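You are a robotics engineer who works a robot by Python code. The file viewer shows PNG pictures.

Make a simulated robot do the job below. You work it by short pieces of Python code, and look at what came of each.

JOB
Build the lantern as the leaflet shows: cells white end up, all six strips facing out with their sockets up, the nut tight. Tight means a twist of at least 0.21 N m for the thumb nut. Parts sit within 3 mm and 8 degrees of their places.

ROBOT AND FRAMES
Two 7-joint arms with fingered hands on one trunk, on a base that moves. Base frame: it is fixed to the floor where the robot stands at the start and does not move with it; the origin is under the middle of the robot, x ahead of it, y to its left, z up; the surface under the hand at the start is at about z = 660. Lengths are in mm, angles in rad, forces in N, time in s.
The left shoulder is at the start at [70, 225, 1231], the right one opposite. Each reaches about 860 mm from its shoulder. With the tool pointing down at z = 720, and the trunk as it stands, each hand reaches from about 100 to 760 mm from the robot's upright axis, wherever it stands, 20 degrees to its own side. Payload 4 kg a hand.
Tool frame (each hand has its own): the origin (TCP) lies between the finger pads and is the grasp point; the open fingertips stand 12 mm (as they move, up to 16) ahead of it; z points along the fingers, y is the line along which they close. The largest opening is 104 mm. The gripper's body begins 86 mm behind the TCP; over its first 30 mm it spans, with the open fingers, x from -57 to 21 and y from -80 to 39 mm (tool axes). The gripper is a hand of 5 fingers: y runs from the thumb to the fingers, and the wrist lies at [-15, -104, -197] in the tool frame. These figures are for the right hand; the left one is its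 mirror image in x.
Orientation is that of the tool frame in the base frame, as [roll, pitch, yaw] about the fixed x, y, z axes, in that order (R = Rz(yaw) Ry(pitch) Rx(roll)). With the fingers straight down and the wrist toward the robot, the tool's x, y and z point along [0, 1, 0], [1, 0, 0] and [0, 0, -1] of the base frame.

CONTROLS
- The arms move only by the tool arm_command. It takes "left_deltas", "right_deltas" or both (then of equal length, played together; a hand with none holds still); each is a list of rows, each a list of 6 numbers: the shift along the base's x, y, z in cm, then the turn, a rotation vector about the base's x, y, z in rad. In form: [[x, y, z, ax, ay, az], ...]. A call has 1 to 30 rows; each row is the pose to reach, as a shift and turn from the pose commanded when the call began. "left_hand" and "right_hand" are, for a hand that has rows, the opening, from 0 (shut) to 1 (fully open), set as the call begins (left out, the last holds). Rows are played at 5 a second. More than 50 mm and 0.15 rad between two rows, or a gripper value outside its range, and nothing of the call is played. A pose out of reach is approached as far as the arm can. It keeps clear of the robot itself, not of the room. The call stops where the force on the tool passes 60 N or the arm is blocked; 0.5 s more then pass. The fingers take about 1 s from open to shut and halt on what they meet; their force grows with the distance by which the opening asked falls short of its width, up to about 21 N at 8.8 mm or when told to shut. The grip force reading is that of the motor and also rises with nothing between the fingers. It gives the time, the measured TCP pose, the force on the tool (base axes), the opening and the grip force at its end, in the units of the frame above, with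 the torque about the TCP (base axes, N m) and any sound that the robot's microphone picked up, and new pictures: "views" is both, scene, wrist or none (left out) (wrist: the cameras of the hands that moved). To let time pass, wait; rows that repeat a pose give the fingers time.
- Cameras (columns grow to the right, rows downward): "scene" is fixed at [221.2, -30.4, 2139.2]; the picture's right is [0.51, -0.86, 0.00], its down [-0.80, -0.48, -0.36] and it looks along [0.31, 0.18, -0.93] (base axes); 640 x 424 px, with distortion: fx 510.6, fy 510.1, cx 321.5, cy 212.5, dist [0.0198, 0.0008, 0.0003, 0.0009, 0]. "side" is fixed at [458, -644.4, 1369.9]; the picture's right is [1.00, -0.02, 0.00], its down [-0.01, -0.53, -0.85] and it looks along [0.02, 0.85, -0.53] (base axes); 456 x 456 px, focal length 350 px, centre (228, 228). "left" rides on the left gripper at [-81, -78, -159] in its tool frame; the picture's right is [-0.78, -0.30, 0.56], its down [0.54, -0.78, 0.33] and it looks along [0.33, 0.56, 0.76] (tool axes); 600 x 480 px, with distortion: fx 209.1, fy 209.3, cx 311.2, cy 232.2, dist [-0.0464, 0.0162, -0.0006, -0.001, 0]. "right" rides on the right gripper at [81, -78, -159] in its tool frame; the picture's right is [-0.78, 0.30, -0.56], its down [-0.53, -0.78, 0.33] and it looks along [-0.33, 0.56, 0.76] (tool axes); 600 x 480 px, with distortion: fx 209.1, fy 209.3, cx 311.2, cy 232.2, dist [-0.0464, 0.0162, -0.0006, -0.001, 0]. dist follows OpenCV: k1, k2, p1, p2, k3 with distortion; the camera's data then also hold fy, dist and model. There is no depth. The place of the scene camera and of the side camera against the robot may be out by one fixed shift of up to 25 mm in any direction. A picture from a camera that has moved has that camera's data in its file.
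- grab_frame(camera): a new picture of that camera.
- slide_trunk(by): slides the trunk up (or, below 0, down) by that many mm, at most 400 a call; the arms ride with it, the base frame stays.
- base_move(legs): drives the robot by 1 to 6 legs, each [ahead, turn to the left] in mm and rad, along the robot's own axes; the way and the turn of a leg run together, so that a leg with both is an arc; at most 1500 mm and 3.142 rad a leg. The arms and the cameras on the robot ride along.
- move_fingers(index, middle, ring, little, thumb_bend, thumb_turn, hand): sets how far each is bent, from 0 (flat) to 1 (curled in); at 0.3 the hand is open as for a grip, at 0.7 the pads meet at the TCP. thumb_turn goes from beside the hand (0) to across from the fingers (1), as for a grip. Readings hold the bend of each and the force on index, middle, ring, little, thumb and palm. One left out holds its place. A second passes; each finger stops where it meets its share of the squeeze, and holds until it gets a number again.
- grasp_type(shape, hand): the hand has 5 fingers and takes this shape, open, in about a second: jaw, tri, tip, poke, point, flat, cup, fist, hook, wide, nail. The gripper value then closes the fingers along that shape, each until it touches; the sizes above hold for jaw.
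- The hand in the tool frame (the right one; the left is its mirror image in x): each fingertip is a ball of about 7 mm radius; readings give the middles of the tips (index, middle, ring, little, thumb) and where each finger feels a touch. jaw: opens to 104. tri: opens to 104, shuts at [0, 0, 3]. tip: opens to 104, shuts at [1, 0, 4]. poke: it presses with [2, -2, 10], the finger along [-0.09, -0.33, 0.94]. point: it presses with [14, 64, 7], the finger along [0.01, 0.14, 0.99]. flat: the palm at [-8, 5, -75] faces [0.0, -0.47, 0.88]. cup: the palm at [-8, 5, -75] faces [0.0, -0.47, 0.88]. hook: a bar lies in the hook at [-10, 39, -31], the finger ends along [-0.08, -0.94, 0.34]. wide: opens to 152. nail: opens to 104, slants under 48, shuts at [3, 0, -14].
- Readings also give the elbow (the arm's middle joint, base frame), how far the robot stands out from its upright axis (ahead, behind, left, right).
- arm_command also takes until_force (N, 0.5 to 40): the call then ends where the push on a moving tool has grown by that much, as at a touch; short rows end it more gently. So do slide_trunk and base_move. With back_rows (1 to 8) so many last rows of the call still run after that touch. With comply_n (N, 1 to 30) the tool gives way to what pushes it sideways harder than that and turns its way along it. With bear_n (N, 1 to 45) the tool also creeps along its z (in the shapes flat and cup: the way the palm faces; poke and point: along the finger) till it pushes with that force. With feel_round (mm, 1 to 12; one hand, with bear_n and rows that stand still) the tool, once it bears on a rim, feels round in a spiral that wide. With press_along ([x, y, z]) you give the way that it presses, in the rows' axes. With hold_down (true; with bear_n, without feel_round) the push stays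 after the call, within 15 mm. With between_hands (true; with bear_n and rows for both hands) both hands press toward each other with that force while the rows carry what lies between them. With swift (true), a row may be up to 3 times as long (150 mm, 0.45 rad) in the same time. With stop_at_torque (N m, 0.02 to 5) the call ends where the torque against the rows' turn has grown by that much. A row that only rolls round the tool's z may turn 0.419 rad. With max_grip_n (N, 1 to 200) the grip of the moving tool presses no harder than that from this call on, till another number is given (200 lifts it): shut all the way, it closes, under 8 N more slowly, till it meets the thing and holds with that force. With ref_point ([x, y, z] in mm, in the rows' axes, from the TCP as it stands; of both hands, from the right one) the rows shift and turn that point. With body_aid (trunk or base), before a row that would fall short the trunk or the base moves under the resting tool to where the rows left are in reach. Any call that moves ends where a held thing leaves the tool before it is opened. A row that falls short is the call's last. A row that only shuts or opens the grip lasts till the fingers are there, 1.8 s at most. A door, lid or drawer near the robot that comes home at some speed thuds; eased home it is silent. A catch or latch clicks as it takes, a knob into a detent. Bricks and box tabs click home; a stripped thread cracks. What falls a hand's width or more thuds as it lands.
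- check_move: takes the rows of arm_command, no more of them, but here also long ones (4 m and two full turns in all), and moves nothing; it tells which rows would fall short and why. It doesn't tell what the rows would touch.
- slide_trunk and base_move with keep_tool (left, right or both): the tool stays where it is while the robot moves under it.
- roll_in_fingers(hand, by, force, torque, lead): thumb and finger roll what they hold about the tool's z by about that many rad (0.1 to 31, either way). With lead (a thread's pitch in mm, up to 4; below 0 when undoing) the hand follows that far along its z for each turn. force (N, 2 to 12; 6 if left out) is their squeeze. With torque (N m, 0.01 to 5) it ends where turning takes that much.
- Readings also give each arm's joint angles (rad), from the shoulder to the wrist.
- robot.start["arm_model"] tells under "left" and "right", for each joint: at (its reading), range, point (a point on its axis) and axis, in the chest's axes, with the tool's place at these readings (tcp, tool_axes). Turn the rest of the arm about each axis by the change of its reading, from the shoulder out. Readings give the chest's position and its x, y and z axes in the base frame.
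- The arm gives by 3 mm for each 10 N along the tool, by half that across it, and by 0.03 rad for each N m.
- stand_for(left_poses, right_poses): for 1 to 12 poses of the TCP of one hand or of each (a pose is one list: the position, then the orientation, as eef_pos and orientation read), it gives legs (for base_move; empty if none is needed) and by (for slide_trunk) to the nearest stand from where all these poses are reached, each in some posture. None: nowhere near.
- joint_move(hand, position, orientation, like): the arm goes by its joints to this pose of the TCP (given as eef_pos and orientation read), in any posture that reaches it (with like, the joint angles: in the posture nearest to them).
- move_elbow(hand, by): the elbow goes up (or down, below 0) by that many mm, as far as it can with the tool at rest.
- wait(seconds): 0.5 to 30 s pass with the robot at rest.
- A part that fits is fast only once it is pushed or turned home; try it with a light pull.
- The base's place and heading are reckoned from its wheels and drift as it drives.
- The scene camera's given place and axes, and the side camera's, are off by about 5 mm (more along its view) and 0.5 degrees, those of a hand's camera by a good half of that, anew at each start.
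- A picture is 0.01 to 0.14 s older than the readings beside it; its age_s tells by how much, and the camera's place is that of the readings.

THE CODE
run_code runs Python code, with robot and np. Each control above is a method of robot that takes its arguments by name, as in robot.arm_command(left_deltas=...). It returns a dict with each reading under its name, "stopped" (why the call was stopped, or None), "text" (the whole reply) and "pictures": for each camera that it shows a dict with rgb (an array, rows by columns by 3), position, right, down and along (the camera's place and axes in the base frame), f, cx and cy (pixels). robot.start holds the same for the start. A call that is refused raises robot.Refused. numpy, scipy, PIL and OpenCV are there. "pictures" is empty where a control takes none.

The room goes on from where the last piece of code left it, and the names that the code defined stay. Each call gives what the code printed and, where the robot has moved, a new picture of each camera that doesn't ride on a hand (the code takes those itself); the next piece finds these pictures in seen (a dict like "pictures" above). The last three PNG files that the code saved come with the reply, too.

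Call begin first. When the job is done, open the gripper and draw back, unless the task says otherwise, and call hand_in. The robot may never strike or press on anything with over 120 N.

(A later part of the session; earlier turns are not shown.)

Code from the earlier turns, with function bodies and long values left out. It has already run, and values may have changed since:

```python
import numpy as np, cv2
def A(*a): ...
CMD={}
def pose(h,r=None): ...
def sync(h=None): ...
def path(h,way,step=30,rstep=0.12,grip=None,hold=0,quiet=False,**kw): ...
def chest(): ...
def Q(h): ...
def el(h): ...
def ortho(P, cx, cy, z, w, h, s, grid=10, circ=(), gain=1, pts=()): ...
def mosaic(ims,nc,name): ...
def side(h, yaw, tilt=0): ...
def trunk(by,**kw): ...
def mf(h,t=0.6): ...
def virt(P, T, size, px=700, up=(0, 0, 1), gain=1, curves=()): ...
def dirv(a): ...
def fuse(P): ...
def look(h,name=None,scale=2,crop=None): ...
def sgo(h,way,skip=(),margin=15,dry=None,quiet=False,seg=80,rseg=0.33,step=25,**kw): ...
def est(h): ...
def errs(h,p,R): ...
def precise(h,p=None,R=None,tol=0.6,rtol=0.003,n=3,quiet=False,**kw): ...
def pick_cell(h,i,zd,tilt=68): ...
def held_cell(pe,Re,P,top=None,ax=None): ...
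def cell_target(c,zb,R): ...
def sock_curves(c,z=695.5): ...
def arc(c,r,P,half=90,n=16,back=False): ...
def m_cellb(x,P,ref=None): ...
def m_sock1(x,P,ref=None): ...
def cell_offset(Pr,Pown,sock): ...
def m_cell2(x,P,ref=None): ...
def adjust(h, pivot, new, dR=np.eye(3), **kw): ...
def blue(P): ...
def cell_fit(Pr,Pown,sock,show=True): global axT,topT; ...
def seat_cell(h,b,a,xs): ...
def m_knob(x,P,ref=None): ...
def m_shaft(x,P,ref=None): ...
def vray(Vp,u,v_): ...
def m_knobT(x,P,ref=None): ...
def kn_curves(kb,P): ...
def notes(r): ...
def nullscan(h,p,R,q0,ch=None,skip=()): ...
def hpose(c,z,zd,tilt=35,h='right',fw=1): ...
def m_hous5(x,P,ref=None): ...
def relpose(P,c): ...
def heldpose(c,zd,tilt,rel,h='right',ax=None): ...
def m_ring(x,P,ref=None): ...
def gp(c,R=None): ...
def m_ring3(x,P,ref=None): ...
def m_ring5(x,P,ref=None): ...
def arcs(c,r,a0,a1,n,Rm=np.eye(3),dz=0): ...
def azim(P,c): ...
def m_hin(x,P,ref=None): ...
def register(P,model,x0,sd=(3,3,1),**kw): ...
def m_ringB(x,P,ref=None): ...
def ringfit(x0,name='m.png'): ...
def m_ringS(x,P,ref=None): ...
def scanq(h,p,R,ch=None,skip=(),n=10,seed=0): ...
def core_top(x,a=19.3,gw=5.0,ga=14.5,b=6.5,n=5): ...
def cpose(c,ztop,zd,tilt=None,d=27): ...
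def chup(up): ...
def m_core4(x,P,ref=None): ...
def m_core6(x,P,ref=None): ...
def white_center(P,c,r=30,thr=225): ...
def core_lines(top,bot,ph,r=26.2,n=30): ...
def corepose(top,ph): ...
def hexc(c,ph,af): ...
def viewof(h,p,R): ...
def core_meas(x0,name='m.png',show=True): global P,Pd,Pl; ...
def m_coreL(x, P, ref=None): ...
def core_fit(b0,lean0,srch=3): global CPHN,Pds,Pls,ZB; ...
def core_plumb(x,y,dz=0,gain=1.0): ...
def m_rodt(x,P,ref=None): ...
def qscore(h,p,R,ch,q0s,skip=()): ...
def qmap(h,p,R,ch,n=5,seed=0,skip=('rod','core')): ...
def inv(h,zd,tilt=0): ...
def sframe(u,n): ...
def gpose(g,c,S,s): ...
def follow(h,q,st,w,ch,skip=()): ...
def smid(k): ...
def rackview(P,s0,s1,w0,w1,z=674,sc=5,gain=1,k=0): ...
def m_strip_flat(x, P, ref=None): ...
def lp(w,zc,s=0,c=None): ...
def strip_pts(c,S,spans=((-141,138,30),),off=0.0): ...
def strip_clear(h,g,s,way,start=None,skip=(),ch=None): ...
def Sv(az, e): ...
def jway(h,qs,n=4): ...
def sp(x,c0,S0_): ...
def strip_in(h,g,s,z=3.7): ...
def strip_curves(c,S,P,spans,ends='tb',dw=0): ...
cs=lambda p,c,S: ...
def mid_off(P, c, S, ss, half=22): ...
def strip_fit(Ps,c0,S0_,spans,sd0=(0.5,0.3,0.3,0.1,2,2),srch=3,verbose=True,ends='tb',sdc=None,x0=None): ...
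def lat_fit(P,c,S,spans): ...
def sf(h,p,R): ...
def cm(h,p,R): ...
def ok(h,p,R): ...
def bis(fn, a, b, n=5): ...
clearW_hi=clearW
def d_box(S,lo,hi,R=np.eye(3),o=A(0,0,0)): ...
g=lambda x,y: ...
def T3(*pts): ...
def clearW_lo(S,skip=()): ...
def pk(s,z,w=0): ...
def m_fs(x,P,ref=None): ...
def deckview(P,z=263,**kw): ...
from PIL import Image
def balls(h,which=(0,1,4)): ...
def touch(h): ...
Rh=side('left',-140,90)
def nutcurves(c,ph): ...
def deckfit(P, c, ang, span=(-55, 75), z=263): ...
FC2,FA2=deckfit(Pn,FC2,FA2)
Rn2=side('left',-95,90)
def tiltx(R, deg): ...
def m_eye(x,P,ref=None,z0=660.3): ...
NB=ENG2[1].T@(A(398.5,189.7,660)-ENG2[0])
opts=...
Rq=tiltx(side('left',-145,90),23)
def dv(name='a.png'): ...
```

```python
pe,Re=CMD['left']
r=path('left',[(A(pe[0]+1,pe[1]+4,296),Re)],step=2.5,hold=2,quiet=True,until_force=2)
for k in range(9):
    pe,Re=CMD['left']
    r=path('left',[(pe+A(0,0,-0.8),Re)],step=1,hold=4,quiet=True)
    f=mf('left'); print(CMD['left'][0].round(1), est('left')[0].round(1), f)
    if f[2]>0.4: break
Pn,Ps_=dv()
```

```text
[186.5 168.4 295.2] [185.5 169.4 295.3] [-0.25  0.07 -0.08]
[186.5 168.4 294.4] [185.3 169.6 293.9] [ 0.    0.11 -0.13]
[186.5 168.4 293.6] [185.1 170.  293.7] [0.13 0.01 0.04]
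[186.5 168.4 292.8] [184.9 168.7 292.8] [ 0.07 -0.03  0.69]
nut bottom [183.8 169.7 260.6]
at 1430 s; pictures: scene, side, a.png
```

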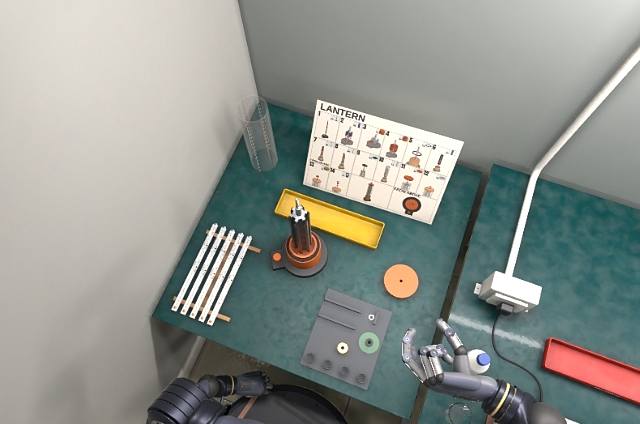

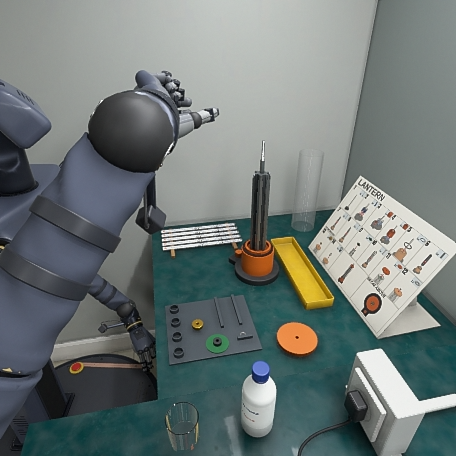

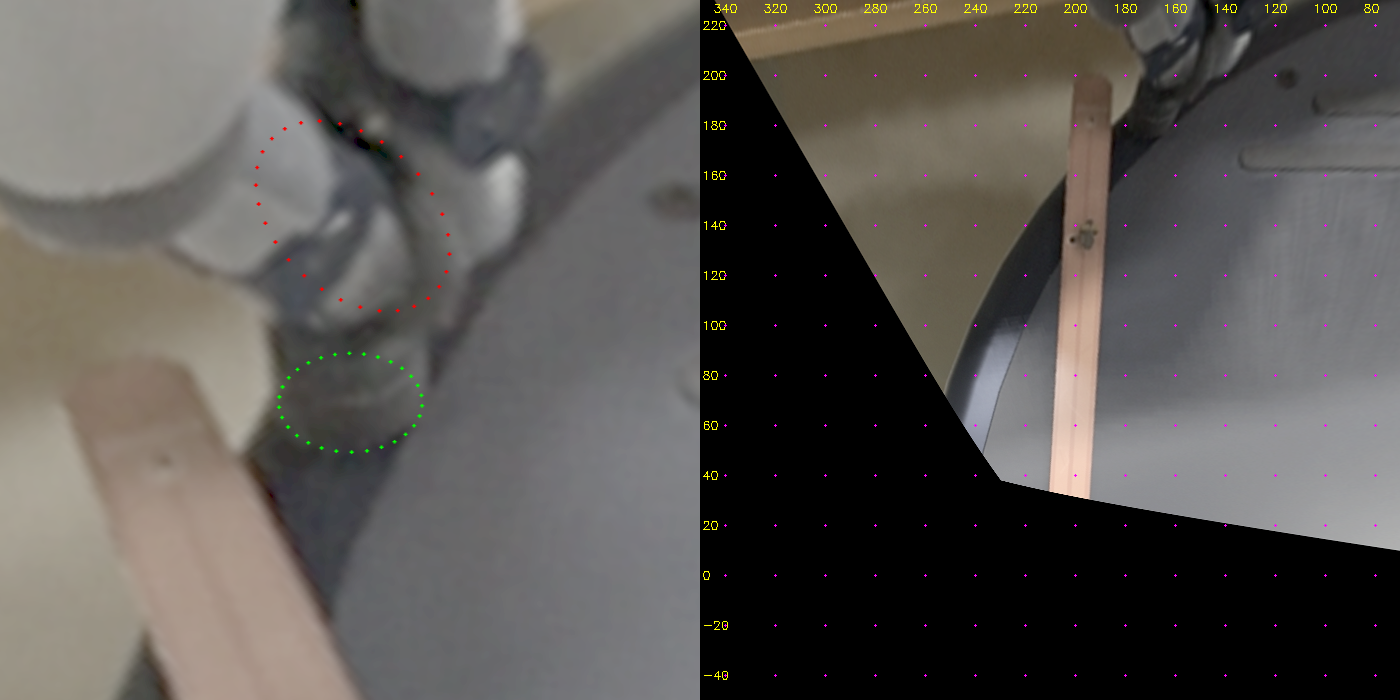

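```python
zc=293.5
for k in range(4):
    pe,Re=CMD['left']
    r=path('left',[(A(pe[0],pe[1]+6,zc),Re)],step=2,hold=3,quiet=True,until_force=3)
    f=mf('left'); e=est('left')[0]; print(CMD['left'][0].round(1), e.round(1), f, r['stopped'])
    if r['stopped']: break
    if f[2]>0.6: zc+=0.3
    elif e[2]>293.9: zc-=0.4
Pn,Ps_=dv(); FC2,FA2=deckfit(Pn,FC2,FA2,span=(-5,100),z=262)
```

```text
[186.5 174.4 293.5] [186.1 173.  293.4] [-0.22  0.07 -0.32] None
[186.5 180.4 293.5] [187.2 182.3 294.5] [-0.29  0.08  0.16] None
[186.5 186.4 293.1] [186.1 187.4 293.8] [ 0.13 -1.26  2.89] None
[186.5 192.4 293.4] [186.8 193.1 294. ] [-0.04  0.07  0.03] None
nut bottom [185.8 194.2 261.8]
centre [ 59.5 209.8 262. ] r 218 ang -0.5 socket end [203. 209.] r 291 dot end [-82. 211.]
at 1439 s; pictures: scene, side, a.png
```

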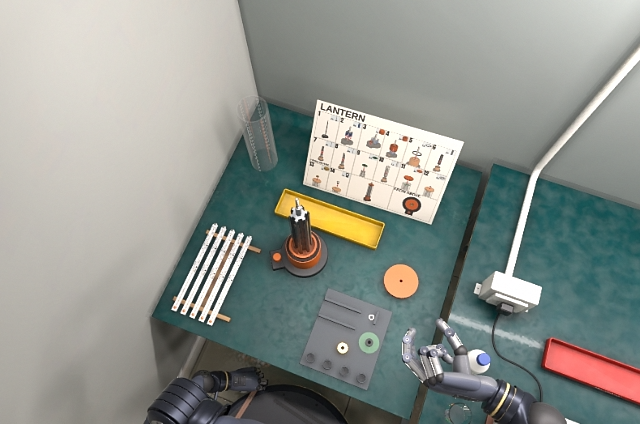

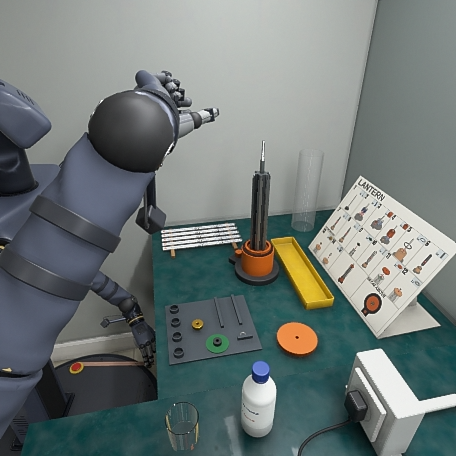

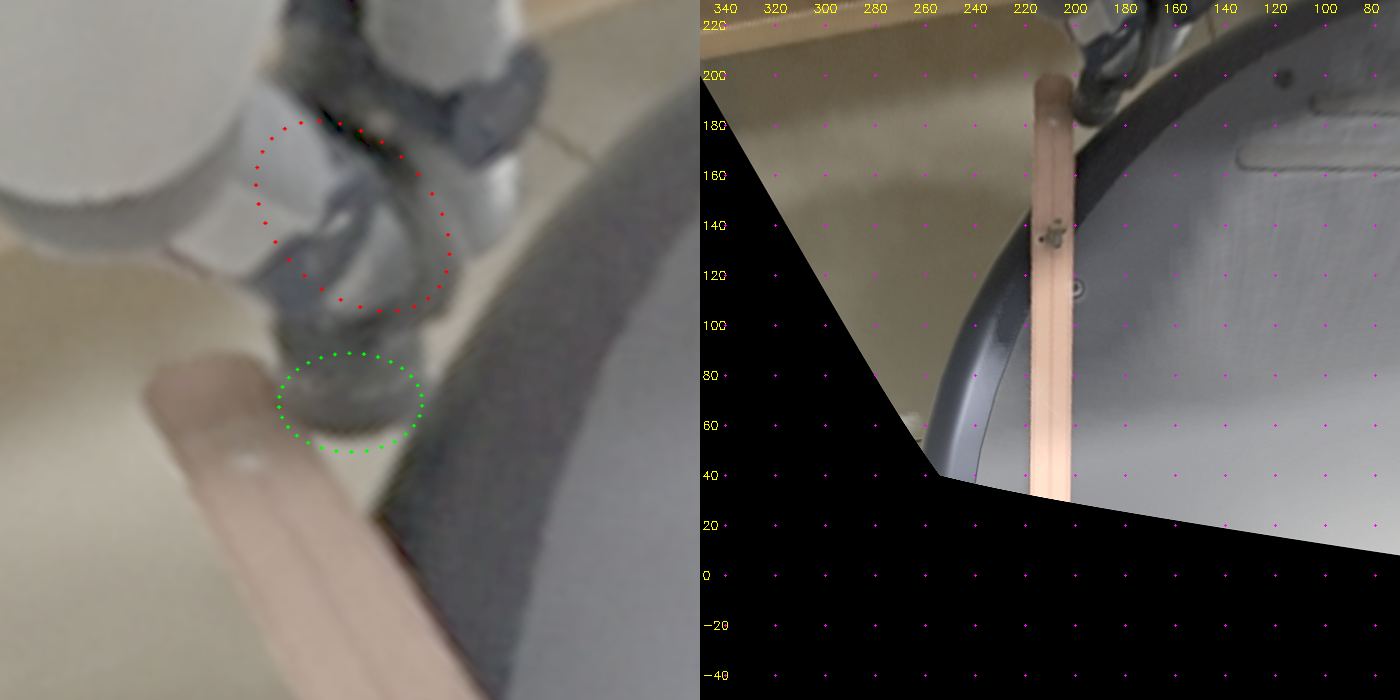

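```python
for p in [A(185.5,198,293.0),A(184.5,204,292.5),A(183,210,292.0)]:
    pe,Re=CMD['left']
    r=path('left',[(p,Re)],step=2,hold=3,quiet=True,until_force=2.5)
    f=mf('left'); e=est('left')[0]; print(CMD['left'][0].round(1), e.round(1), f, r['stopped'])
    if r['stopped']: break
Pn,Ps_=dv(); FC2,FA2=deckfit(Pn,FC2,FA2,span=(-5,100),z=262); print(touch('left'))
```

```text
[185.5 198.  293. ] [184.9 199.3 293.2] [-0.04 -0.49  0.98] None
[184.5 204.  292.5] [184.  204.2 293. ] [ 0.34 -0.23  0.79] None
[183. 210. 292.] [183.  210.1 292.7] [-0.48  0.1   0.99] None
nut bottom [182.  211.1 260.5]
centre [ 59.4 189.1 262. ] r 198 ang 13.4 socket end [198. 222.] r 298 dot end [-78. 156.]
['left_finger forces: [3.5, 2.3, 0.1, 0.1, 6.2, 0.1]', 'left_fingertips: [[-8.8, 3.4, 4.2], [9.0, 1.5, 3.8], [25.6, -5.9, -63.2], [36.7, -6.7, -67.5], [-1.4, -7.3, 2.9]]', 'left_touch: [[-9.1, -0.8, -1.3], [8.2, -1.1, 3.3], -, -, [-1.8, -4.0, -1.0]]']
at 1446 s; pictures: scene, side, a.png
```

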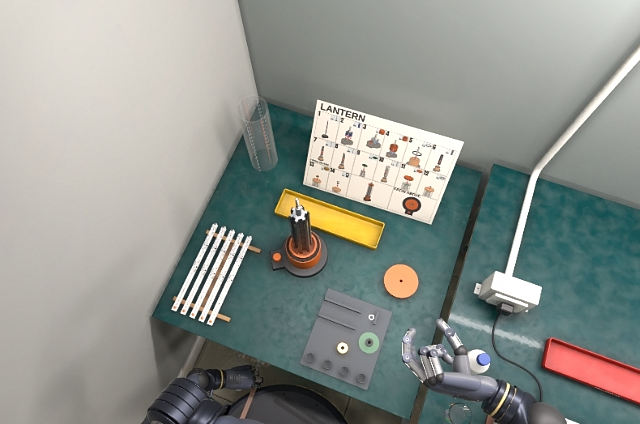

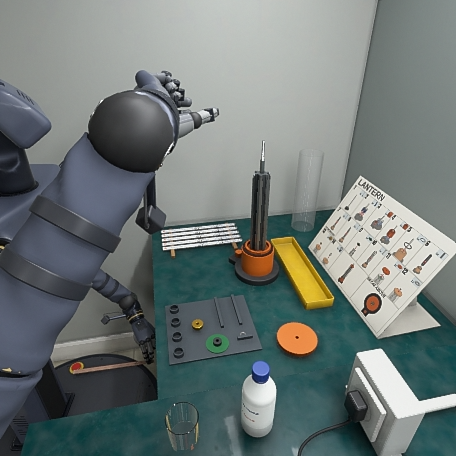

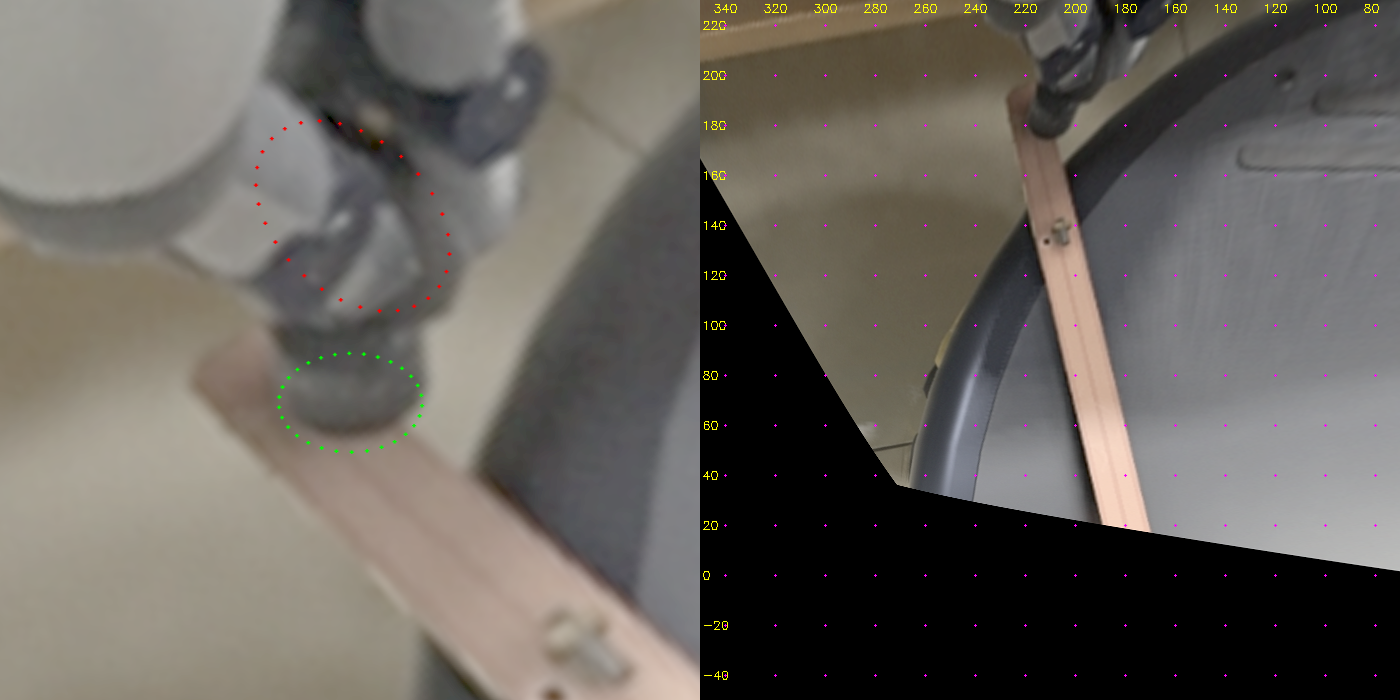

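```python
pe,Re=CMD['left']
r=path('left',[(pe+A(0,0,5),Re)],step=0.25,hold=2,quiet=True); print(mf('left'), [l for l in r['text'].split('\n') if 'sound' in l or 'heard' in l])
pe,Re=CMD['left']
r=path('left',[(pe+A(0,0,6),Re),(pe+A(6,-14,8),Re)],step=3,hold=2,quiet=True)
Pn,Ps_=dv(); FC2,FA2=deckfit(Pn,FC2,FA2,span=(-5,100),z=262); print(touch('left'))
Image.fromarray(ortho(Ps_,60,190,262,240,340,2.5,grid=20,gain=1.3)).save('b.png')
```

```text
[ 0.02 -0.01 -0.11] []
nut bottom [187.3 196.6 272.9]
centre [ 58.2 194.  262. ] r 203 ang 10.1 socket end [199. 219.] r 296 dot end [-81. 169.]
['left_finger forces: [3.2, 2.2, 0.1, 0.0, 6.0, 0.1]', 'left_fingertips: [[-8.8, 3.4, 4.2], [9.0, 1.5, 3.8], [25.6, -5.9, -63.2], [36.7, -6.7, -67.5], [0.2, -7.3, 2.5]]', 'left_touch: [[-9.2, -1.5, -0.6], [9.4, -1.5, 2.8], -, -, [-1.6, -6.0, 0.4]]']
at 1453 s; pictures: scene, side, a.png, b.png
```

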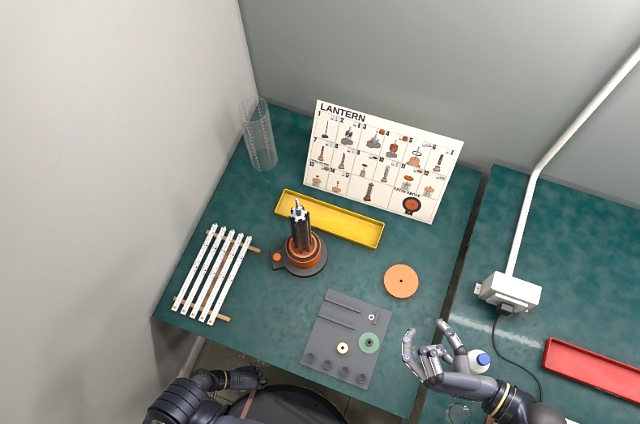

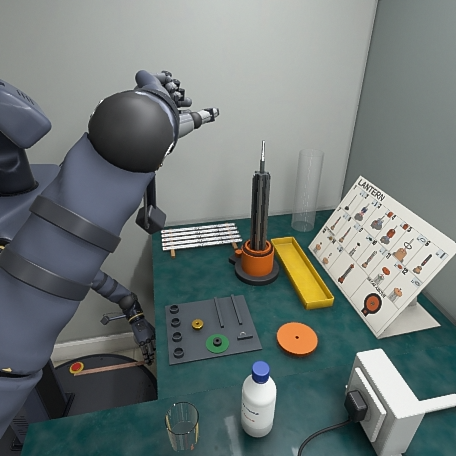

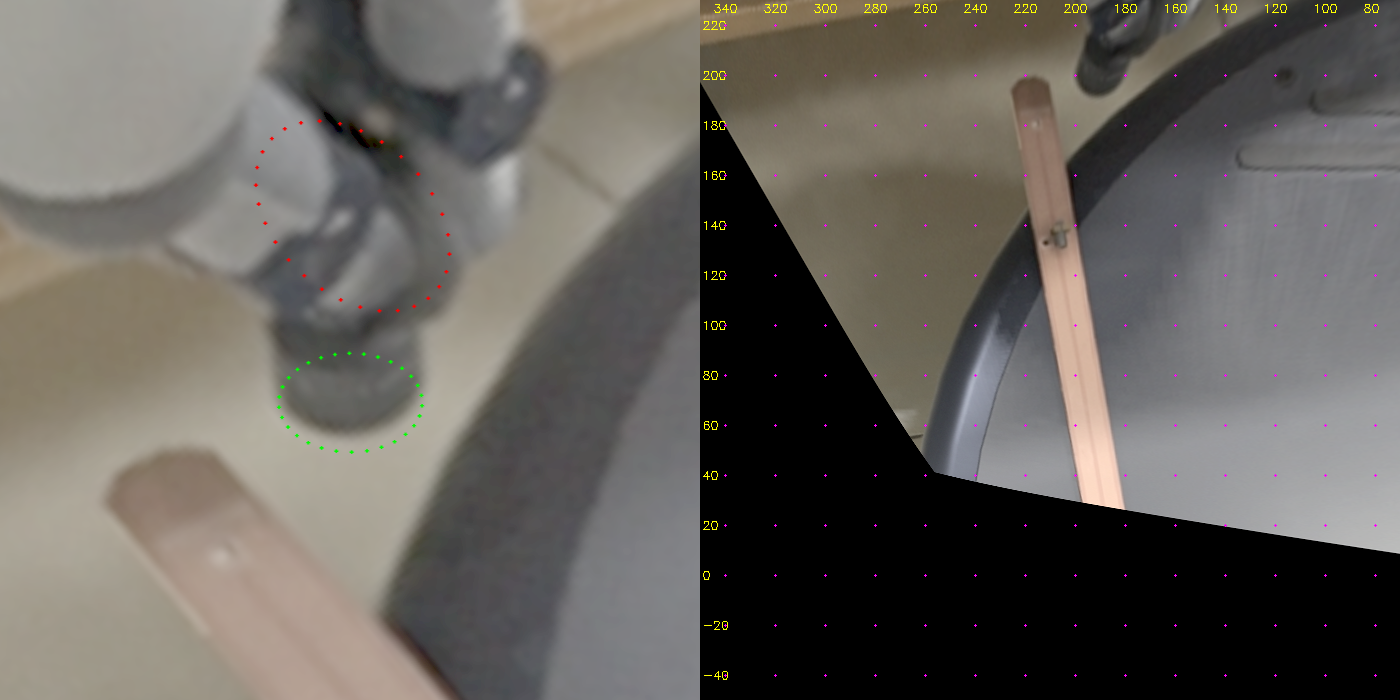

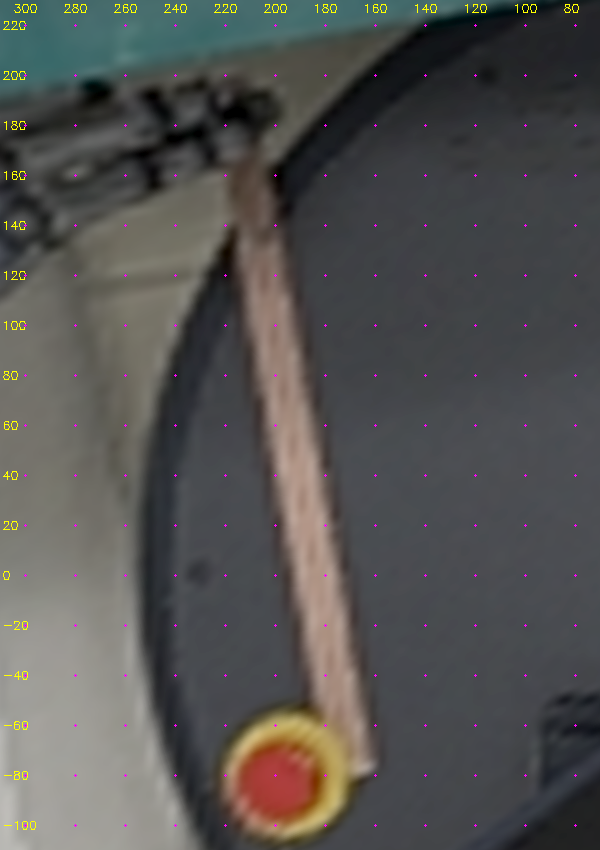

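```python
NB=NB+A(0,0.8,-2.3)
pe,Re=CMD['left']; nb=est('left')[0]+est('left')[1]@NB; print(nb.round(1))
d=A(191.5,198.5,264)-nb
r=path('left',[(pe+A(d[0],d[1],0),Re),(pe+d,Re)],step=2.5,hold=2,quiet=True,until_force=2)
for k in range(8):
    pe,Re=CMD['left']
    r=path('left',[(pe+A(0,0,-0.8),Re)],step=1,hold=4,quiet=True)
    f=mf('left'); print(CMD['left'][0].round(1), est('left')[0].round(1), f)
    if f[2]>0.35: break
Pn,Ps_=dv()
```

```text
[187.3 196.7 275.3]
[193.2 197.8 292.9] [192.9 197.6 293.7] [ 0.11 -0.26 -0.07]
[193.2 197.8 292.1] [192.6 197.6 292.8] [ 0.17  0.3  -0.1 ]
[193.2 197.8 291.3] [192.6 197.6 292.8] [-0.21 -0.19 -0.32]
[193.2 197.8 290.5] [193.9 197.9 290.4] [ 0.06  0.25 -0.19]
[193.2 197.8 289.7] [192.2 197.6 290. ] [0.22 0.45 1.  ]
nut bottom [191.1 198.7 260.2]
at 1464 s; pictures: scene, side, a.png
```

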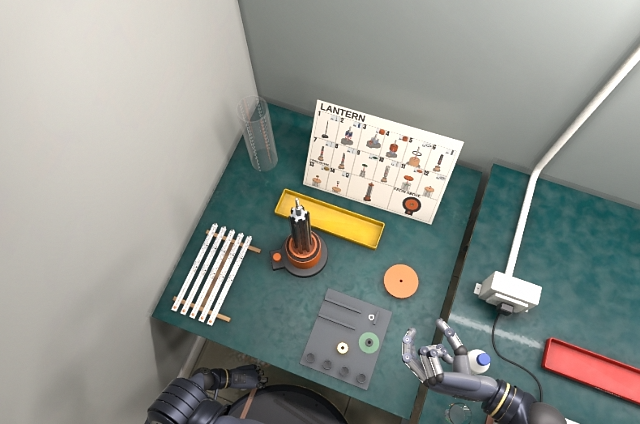

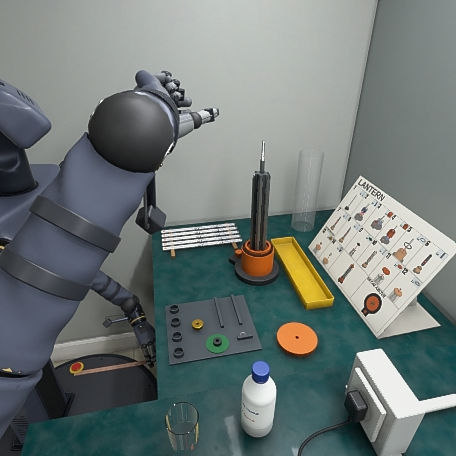

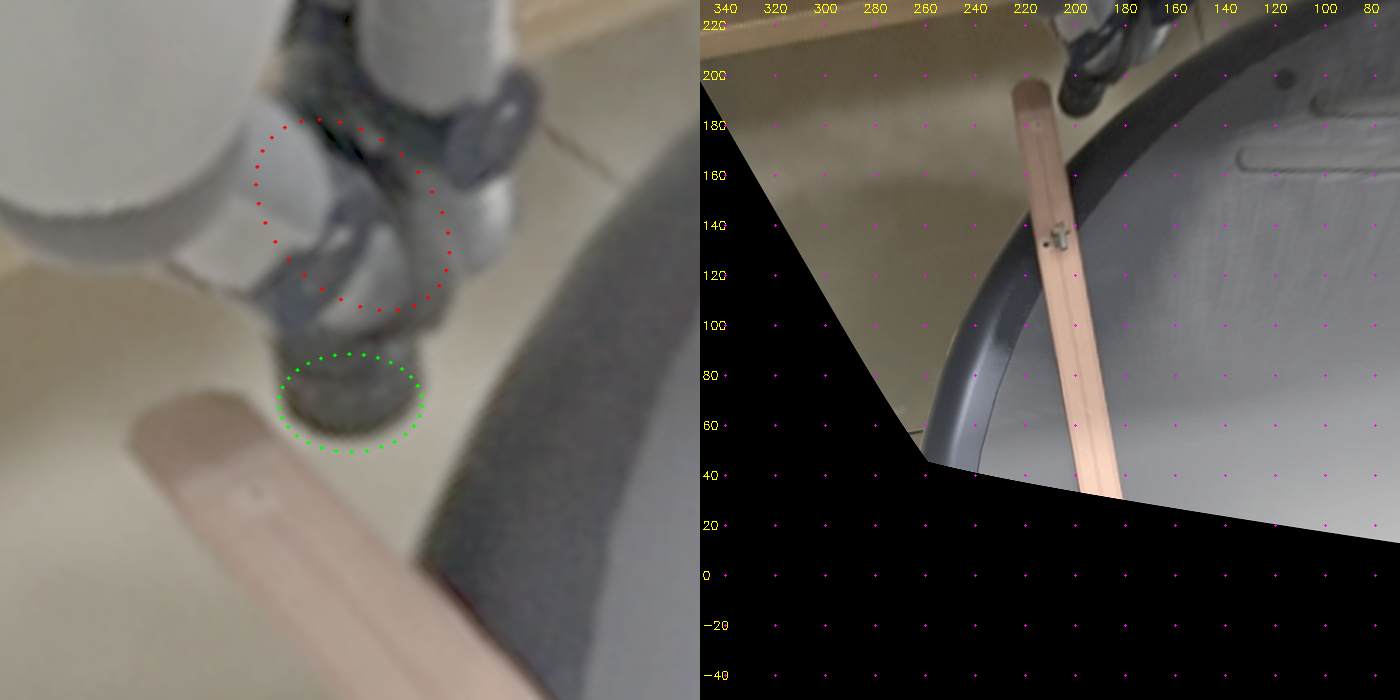

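```python
for p in [A(192.3,202.5,289.6),A(190.8,206.5,287.8),A(189,211,286.0),A(186,219,286.0)]:
    pe,Re=CMD['left']
    r=path('left',[(p,Re)],step=1.5,hold=3,quiet=True,until_force=2.5)
    f=mf('left'); e=est('left')[0]; print(CMD['left'][0].round(1), e.round(1), f, r['stopped'])
    if r['stopped'] or f[2]>1.3: break
Pn,Ps_=dv(); FC2,FA2=deckfit(Pn,FC2,FA2,span=(-5,100),z=262); print(touch('left'))
```

```text
[192.3 202.5 289.6] [192.3 202.7 289.8] [ 0.09 -0.16 -0.56] None
[190.8 206.5 287.8] [190.1 206.6 288.2] [ 0.02  0.18 -0.06] None
[189. 211. 286.] [188.2 211.5 286. ] [ 0.1   0.2  -0.05] None
[186. 219. 286.] [186.7 219.4 285.6] [-0.12  0.19 -0.19] None
nut bottom [185.6 220.6 255.8]
centre [ 56.6 203.2 262. ] r 211 ang 15.0 socket end [195. 240.] r 309 dot end [-80. 167.]
['left_finger forces: [3.7, 0.0, 0.0, 0.0, 6.5, 0.0]', 'left_fingertips: [[-8.9, 2.4, 3.5], [7.5, 2.1, 4.9], [24.9, -6.5, -62.0], [36.1, -7.4, -67.4], [-0.2, -7.7, 2.9]]', 'left_touch: [[-8.8, -2.2, -1.7], -, -, -, [-1.7, -5.5, 0.1]]']
at 1473 s; pictures: scene, side, a.png
```

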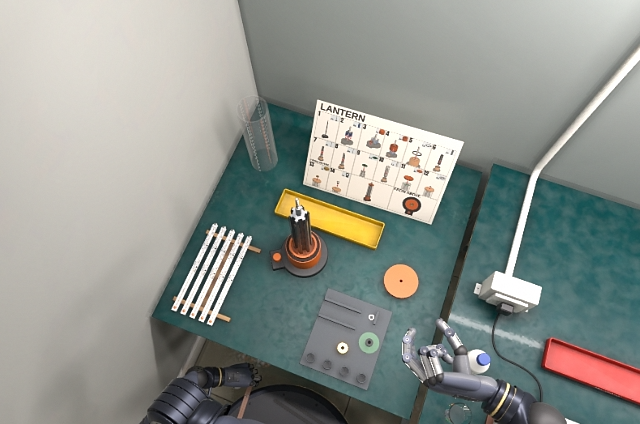

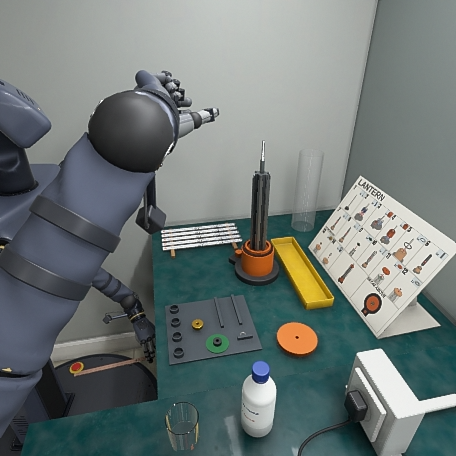

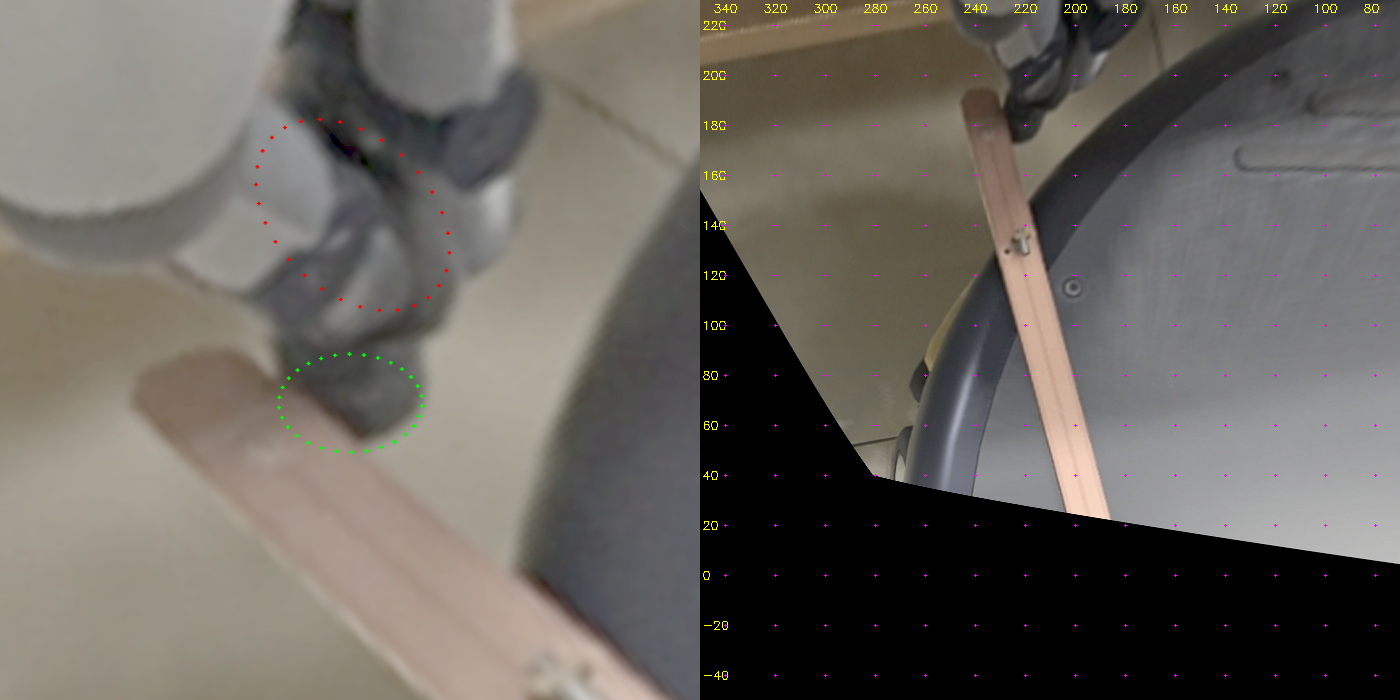

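```python
def facepose(ang,s,pitch,z=261.8,dot=A(-80,167)):
    u=dirv(ang); c=A(dot[0],dot[1],z)+u*(141.7+s)
    zt=dirv(ang-90)*np.cos(np.radians(pitch))+A(0,0,-np.sin(np.radians(pitch)))
    xt=-u; yt=np.cross(zt,xt)
    R=np.c_[xt,yt,zt]
    return c-zt*3.5,R
print(facepose(22,120,20)[1].round(2))
q0=Q('left'); st0=CMD['left']
for ang in (20,25,30):
  for pitch in (10,20,30):
    p,R=facepose(ang,120,pitch)
    pre=p-R[:,2]*35
    print(ang,pitch,p.round(),'r %.0f'%np.hypot(*p[:2]),end=' ')
    sgo('left',[(A(170,235,330),Rq),(pre+A(0,0,40),R),(pre,R),(p,R)],skip=('eye','deck'),dry=(q0,st0,None))
```

```text
[[-0.93 -0.13  0.35]
 [-0.37  0.32 -0.87]
 [-0.   -0.94 -0.34]]
20 10 [165. 260. 262.] r 308 dry [165. 260. 262.] (13.3, 'leg') 0.001 elbow moves [-7] [-0.28  0.44 -0.33  0.64  2.06 -0.86  0.5 ] elbow [  7. 359. 693.] arm/body 51 160
20 20 [165. 260. 263.] r 307 dry [165. 260. 263.] (13.4, 'leg') 0.0 elbow moves [-16, -7] [-0.44  0.3   0.06  0.97  1.38 -0.82  0.87] elbow [-45. 324. 694.] arm/body 78 124
20 30 [165. 259. 264.] r 307 dry [165. 259. 264.] (23.8, 'leg') 0.0 elbow moves [-7, -7, -7] [-0.5   0.17  0.21  1.18  0.93 -0.84  1.14] elbow [-68. 285. 694.] arm/body 91 86
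25 10 [156. 281. 262.] r 321 dry [156. 281. 262.] (-3.5, 'lwall') 0.001 elbow moves [-7] [-0.29  0.45 -0.33  0.59  2.19 -0.87  0.44] elbow [  3. 362. 695.] arm/body 34 163
25 20 [156. 281. 263.] r 321 dry [156. 281. 263.] (23.7, 'lwall') 0.0 elbow moves [-7, -8, -7] [-0.47  0.37 -0.02  0.94  1.58 -0.75  0.85] elbow [-49. 343. 703.] arm/body 59 143
25 30 [156. 280. 264.] r 321 dry [156. 280. 264.] (26.1, 'leg') 0.0 elbow moves [-15, -7] [-0.53  0.22  0.19  1.16  1.04 -0.78  1.16] elbow [-76. 301. 701.] arm/body 90 101
30 10 [145. 301. 262.] r 334 dry [145. 301. 262.] (-18.4, 'lwall') 0.001 elbow moves [-16] [-0.31  0.35  0.08  0.52  1.88 -0.99  0.44] elbow [ -5. 340. 687.] arm/body 18 141
30 20 [145. 301. 263.] r 334 dry [145. 301. 263.] (8.1, 'lwall') 0.0 elbow moves [-7, -7, -8] [-0.49  0.41 -0.08  0.9   1.78 -0.69  0.79] elbow [-54. 356. 711.] arm/body 43 156
30 30 [145. 300. 264.] r 334 dry [145. 300. 264.] (36.2, 'leg') 0.0 elbow moves [-7, -7, -8] [-0.57  0.32  0.06  1.13  1.22 -0.66  1.21] elbow [-81. 331. 715.] arm/body 72 131
at 1473 s; pictures: none, as the robot has not moved
```

```python
for p in [A(183.5,228,286.0),A(180.5,237,286.0),A(177,246,286.0)]:
    pe,Re=CMD['left']
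    r=path('left',[(p,Re)],step=1.5,hold=2,quiet=True,until_force=2.5)
    f=mf('left'); e=est('left')[0]; print(CMD['left'][0].round(1), e.round(1), f, r['stopped'])
    if r['stopped'] or f[2]>1.3: break
pe,Re=CMD['left']
r=path('left',[(pe+dirv(-69)*8,Re),(pe+dirv(-69)*10+A(0,0,22),Re)],step=3,hold=2,quiet=True)
Pn,Ps_=dv(); FC2,FA2=deckfit(Pn,A(52,217,262),21,span=(-5,110),z=262); print(touch('left')); el('left')
```

```text
[183.5 228.  286. ] [183.8 228.  285.6] [ 0.1   0.13 -0.11] None
[180.5 237.  286. ] [181.6 237.1 285.9] [ 0.15 -0.05  0.16] None
[177. 246. 286.] [177.2 245.2 286.6] [-0.06 -0.03 -0.07] None
nut bottom [179.  238.  279.1]
centre [ 53.1 214.1 262. ] r 221 ang 22.5 socket end [185. 269.] r 327 dot end [-78. 160.]
['left_finger forces: [3.7, 0.0, 0.0, 0.0, 6.5, 0.1]', 'left_fingertips: [[-8.9, 2.4, 3.5], [7.5, 2.1, 4.9], [24.9, -6.5, -62.0], [36.1, -7.4, -67.4], [-0.2, -7.7, 2.9]]', 'left_touch: [[-8.8, -1.8, -1.6], -, -, -, [-2.6, -6.3, -0.3]]']
  q [-0.525  0.325  0.03   1.124  1.984 -0.963 -2.382] elbow [-70.7, 328.6, 708.5] out [461.0, 270.0, 444.0, 579.0] chest z 987.7 clear (np.float64(39.99954064678901), 'deck')
at 1483 s; pictures: scene, side, a.png
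```

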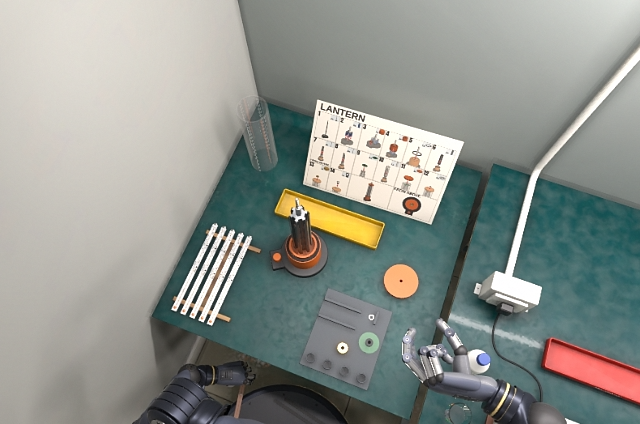

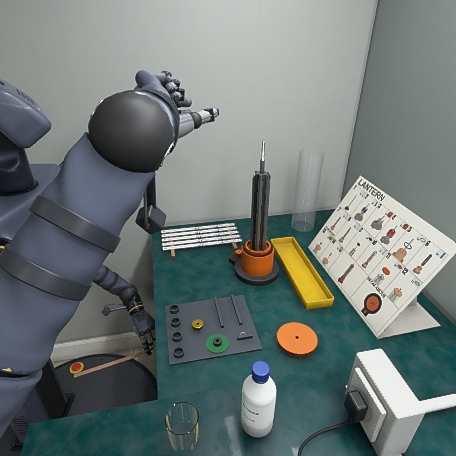

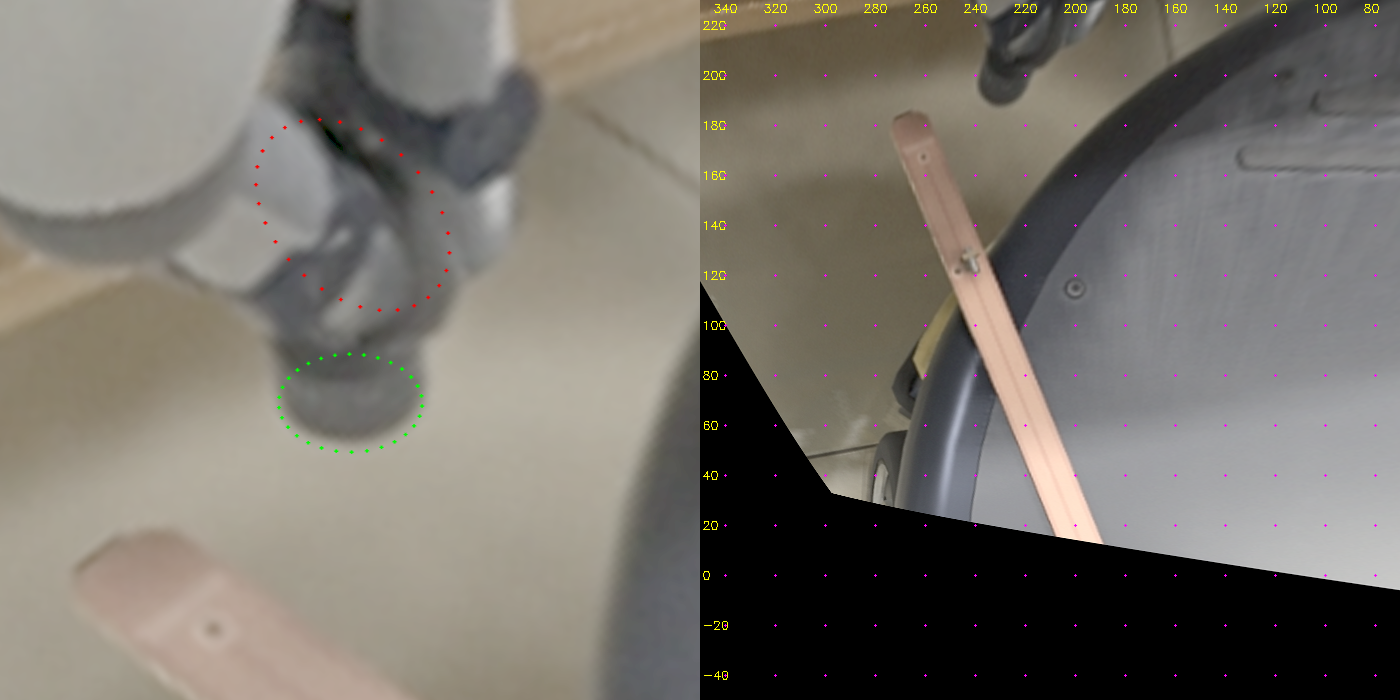

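```python
sgo('left',[(A(160,215,345),tiltx(side('left',-145,90),12)),(A(105,225,335),Rh)],skip=('deck','eye'),step=12,seg=50)
print(touch('left'))
r=trunk(200); sync('left'); sync('right')
r=trunk(1400-chest()[0][2]); sync('left'); sync('right'); print(pose('left')[0], touch('left'))
wayU=[(A(220,230,790),side('left',-112,88)),(A(340,200,870),side('left',-98,89)),(A(400,190,885),Rn2)]
res=sgo('left',wayU,skip=('eye',),dry=(Q('left'),CMD['left'],None))
```

```text
L t=1488 p [104.6, 223.8, 334.8] F [-0.1, -0.1, 0.3] T [0.01, 0.01, 0.02] gap 0.1 grip 3.7 ff [3.8, 0.0, 0.1, 0.0, 6.5, 0.0]  
  q [-0.855  0.234  0.042  1.641  1.265 -0.602 -1.705] elbow [-157.9, 301.5, 764.3] out [461.0, 270.0, 377.0, 579.0] chest z 988.7 clear (np.float64(61.7390836522809), 'deck')
['left_finger forces: [3.8, 0.0, 0.1, 0.0, 6.5, 0.0]', 'left_fingertips: [[-8.9, 2.4, 3.5], [7.5, 2.1, 4.9], [24.9, -6.5, -62.0], [36.1, -7.4, -67.4], [-0.2, -7.7, 2.9]]', 'left_touch: [[-9.1, -2.1, -2.0], -, -, -, [-1.6, -5.4, -0.3]]']
trunk [0.4, -0.8, 1188.9] None
trunk [0.3, 0.4, 1398.6] None
[104.9 223.  745.4] ['left_finger forces: [3.8, 0.0, 0.1, 0.0, 6.5, 0.0]', 'left_fingertips: [[-8.9, 2.4, 3.5], [7.5, 2.1, 4.9], [24.9, -6.5, -62.0], [36.1, -7.4, -67.4], [-0.2, -7.7, 2.9]]', 'left_touch: [[-9.1, -2.1, -2.0], -, -, -, [-1.6, -5.4, -0.3]]']
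dry [400. 190. 885.] (83.8, 'column') 0 elbow moves [9, 9, 9] [-0.31  0.08 -0.09  1.96  0.03 -1.    0.03] elbow [ -12.  248. 1079.] arm/body 88 54
at 1495 s; pictures: scene, side
```

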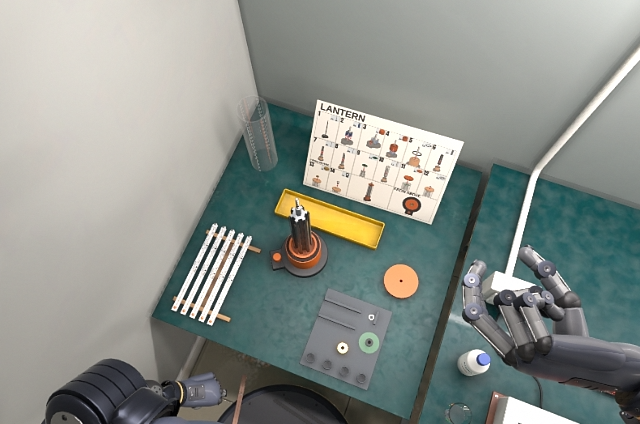

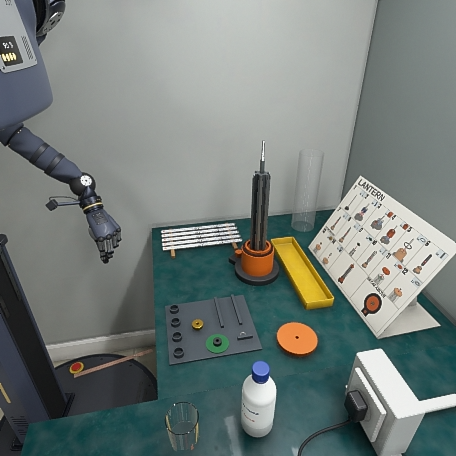

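```python
for w in wayU: sgo('left',[w],skip=('eye',),step=18,seg=60)
r=trunk(1250-chest()[0][2]); sync('left'); sync('right')
clearW=clearW_hi
print(pose('left')[0],touch('left'))
for zd in (-95,-110,-120):
    Rt=tiltx(side('left',zd,90),20)
    sgo('left',[(A(398,130,745),tiltx(side('left',(zd-95)/2,90),10)),(A(395,72,735),Rt),(A(395,72,697),Rt)],skip=('eye','mat'),dry=(Q('left'),CMD['left'],None))
```

```text
L t=1498 p [219.9, 229.4, 790.0] F [0.0, -0.2, 0.0] T [0.0, 0.0, 0.0] gap 0.1 grip 3.9 ff [3.6, 0.0, 0.0, 0.1, 6.5, 0.0]  
  q [-0.744  0.201  0.031  1.834  0.658 -0.538 -0.689] elbow [-134.9, 290.0, 1150.6] out [461.0, 270.0, 346.0, 580.0] chest z 1400.2 clear (np.float64(98.25466103474346), 'column')
L t=1501 p [339.0, 201.3, 872.9] F [0.2, 0.0, -0.8] T [0.0, 0.04, 0.03] gap 0.1 grip 4.4 ff [3.5, 0.1, 0.0, 0.1, 6.5, 0.1]  
  q [-0.487  0.229 -0.133  2.035  0.093 -0.88   0.103] elbow [-62.2, 296.5, 1106.2] out [461.0, 270.0, 358.0, 580.0] chest z 1400.3 clear (np.float64(108.26971433962242), 'column')
L t=1503 p [400.3, 189.7, 885.8] F [0.4, 0.3, 0.1] T [-0.01, -0.03, 0.02] gap 0.1 grip 3.8 ff [3.7, 0.0, 0.1, 0.0, 6.4, 0.0]  
  q [-0.286  0.237 -0.211  1.963  0.026 -0.998  0.234] elbow [-3.0, 298.8, 1088.1] out [461.0, 270.0, 361.0, 579.0] chest z 1400.2 clear (np.float64(96.47802943846042), 'core')
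trunk [-0.8, 0.8, 1249.3] None
[399.2 190.7 736.4] ['left_finger forces: [3.7, 0.0, 0.1, 0.0, 6.4, 0.0]', 'left_fingertips: [[-8.9, 2.4, 3.5], [7.5, 2.1, 4.9], [24.9, -6.5, -62.0], [36.1, -7.4, -67.4], [-0.2, -7.7, 2.9]]', 'left_touch: [[-8.9, -2.0, -1.3], -, -, -, [-2.0, -5.6, 0.2]]']
dry [395.  72. 697.] (18.6, 'table') 0.0 elbow moves [-12] [-0.35  0.11 -0.5   1.7  -0.85 -0.53  0.94] elbow [-27. 251. 934.] arm/body 134 36
dry [395.  72. 697.] (18.6, 'table') 0 elbow moves [] [-0.35  0.14 -0.39  1.72 -0.18 -0.36  0.19] elbow [-28. 264. 936.] arm/body 134 53
dry [395.  72. 697.] (18.6, 'table') 0 elbow moves [] [-0.26  0.31 -0.51  1.72  0.1  -0.34  0.05] elbow [  3. 318. 939.] arm/body 115 81
at 1505 s; pictures: scene, side
```

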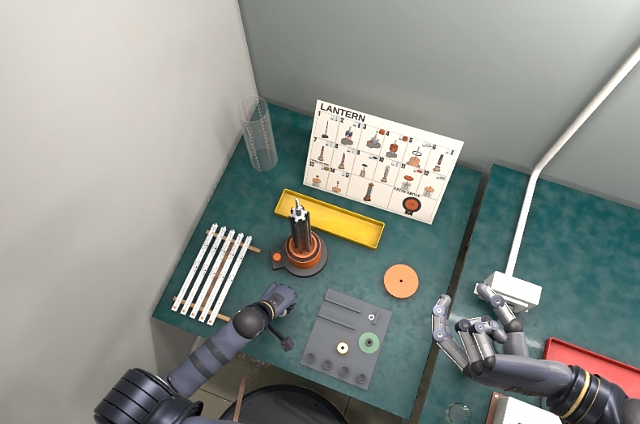

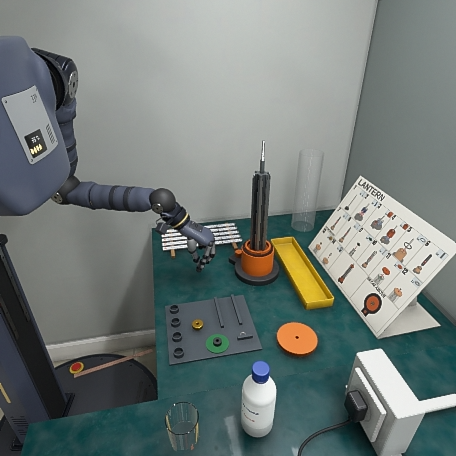

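```python
Rt=tiltx(side('left',-105,90),20)
sgo('left',[(A(400,130,745),tiltx(side('left',-100,90),10)),(A(402,72,730),Rt),(A(402,72,708),Rt)],skip=('eye','mat'),step=15,seg=60)
Pn=look('left'); Ps_=look('side')
pe,Re=est('left'); nb=pe+Re@NB; print(nb.round(1))
mosaic([virt(p,nb+A(0,0,18),80,px=700,gain=1.8,curves=nutcurves(nb+A(0,0,27),75))['rgb'] for p in [Pn,Ps_]],2,'a.png')
```

```text
L t=1509 p [402.9, 72.9, 707.0] F [0.1, 0.0, 0.4] T [0.01, 0.0, 0.01] gap 0.1 grip 4.0 ff [3.7, 0.0, 0.1, 0.1, 6.6, 0.1]  
  q [-0.321  0.182 -0.482  1.749 -0.49  -0.452  0.588] elbow [-16.3, 274.9, 937.3] out [461.0, 270.0, 342.0, 580.0] chest z 1249.4 clear (np.float64(-18.162374879464544), 'eye')
[398.8  72.5 677.1]
at 1509 s; pictures: scene, side, a.png
```

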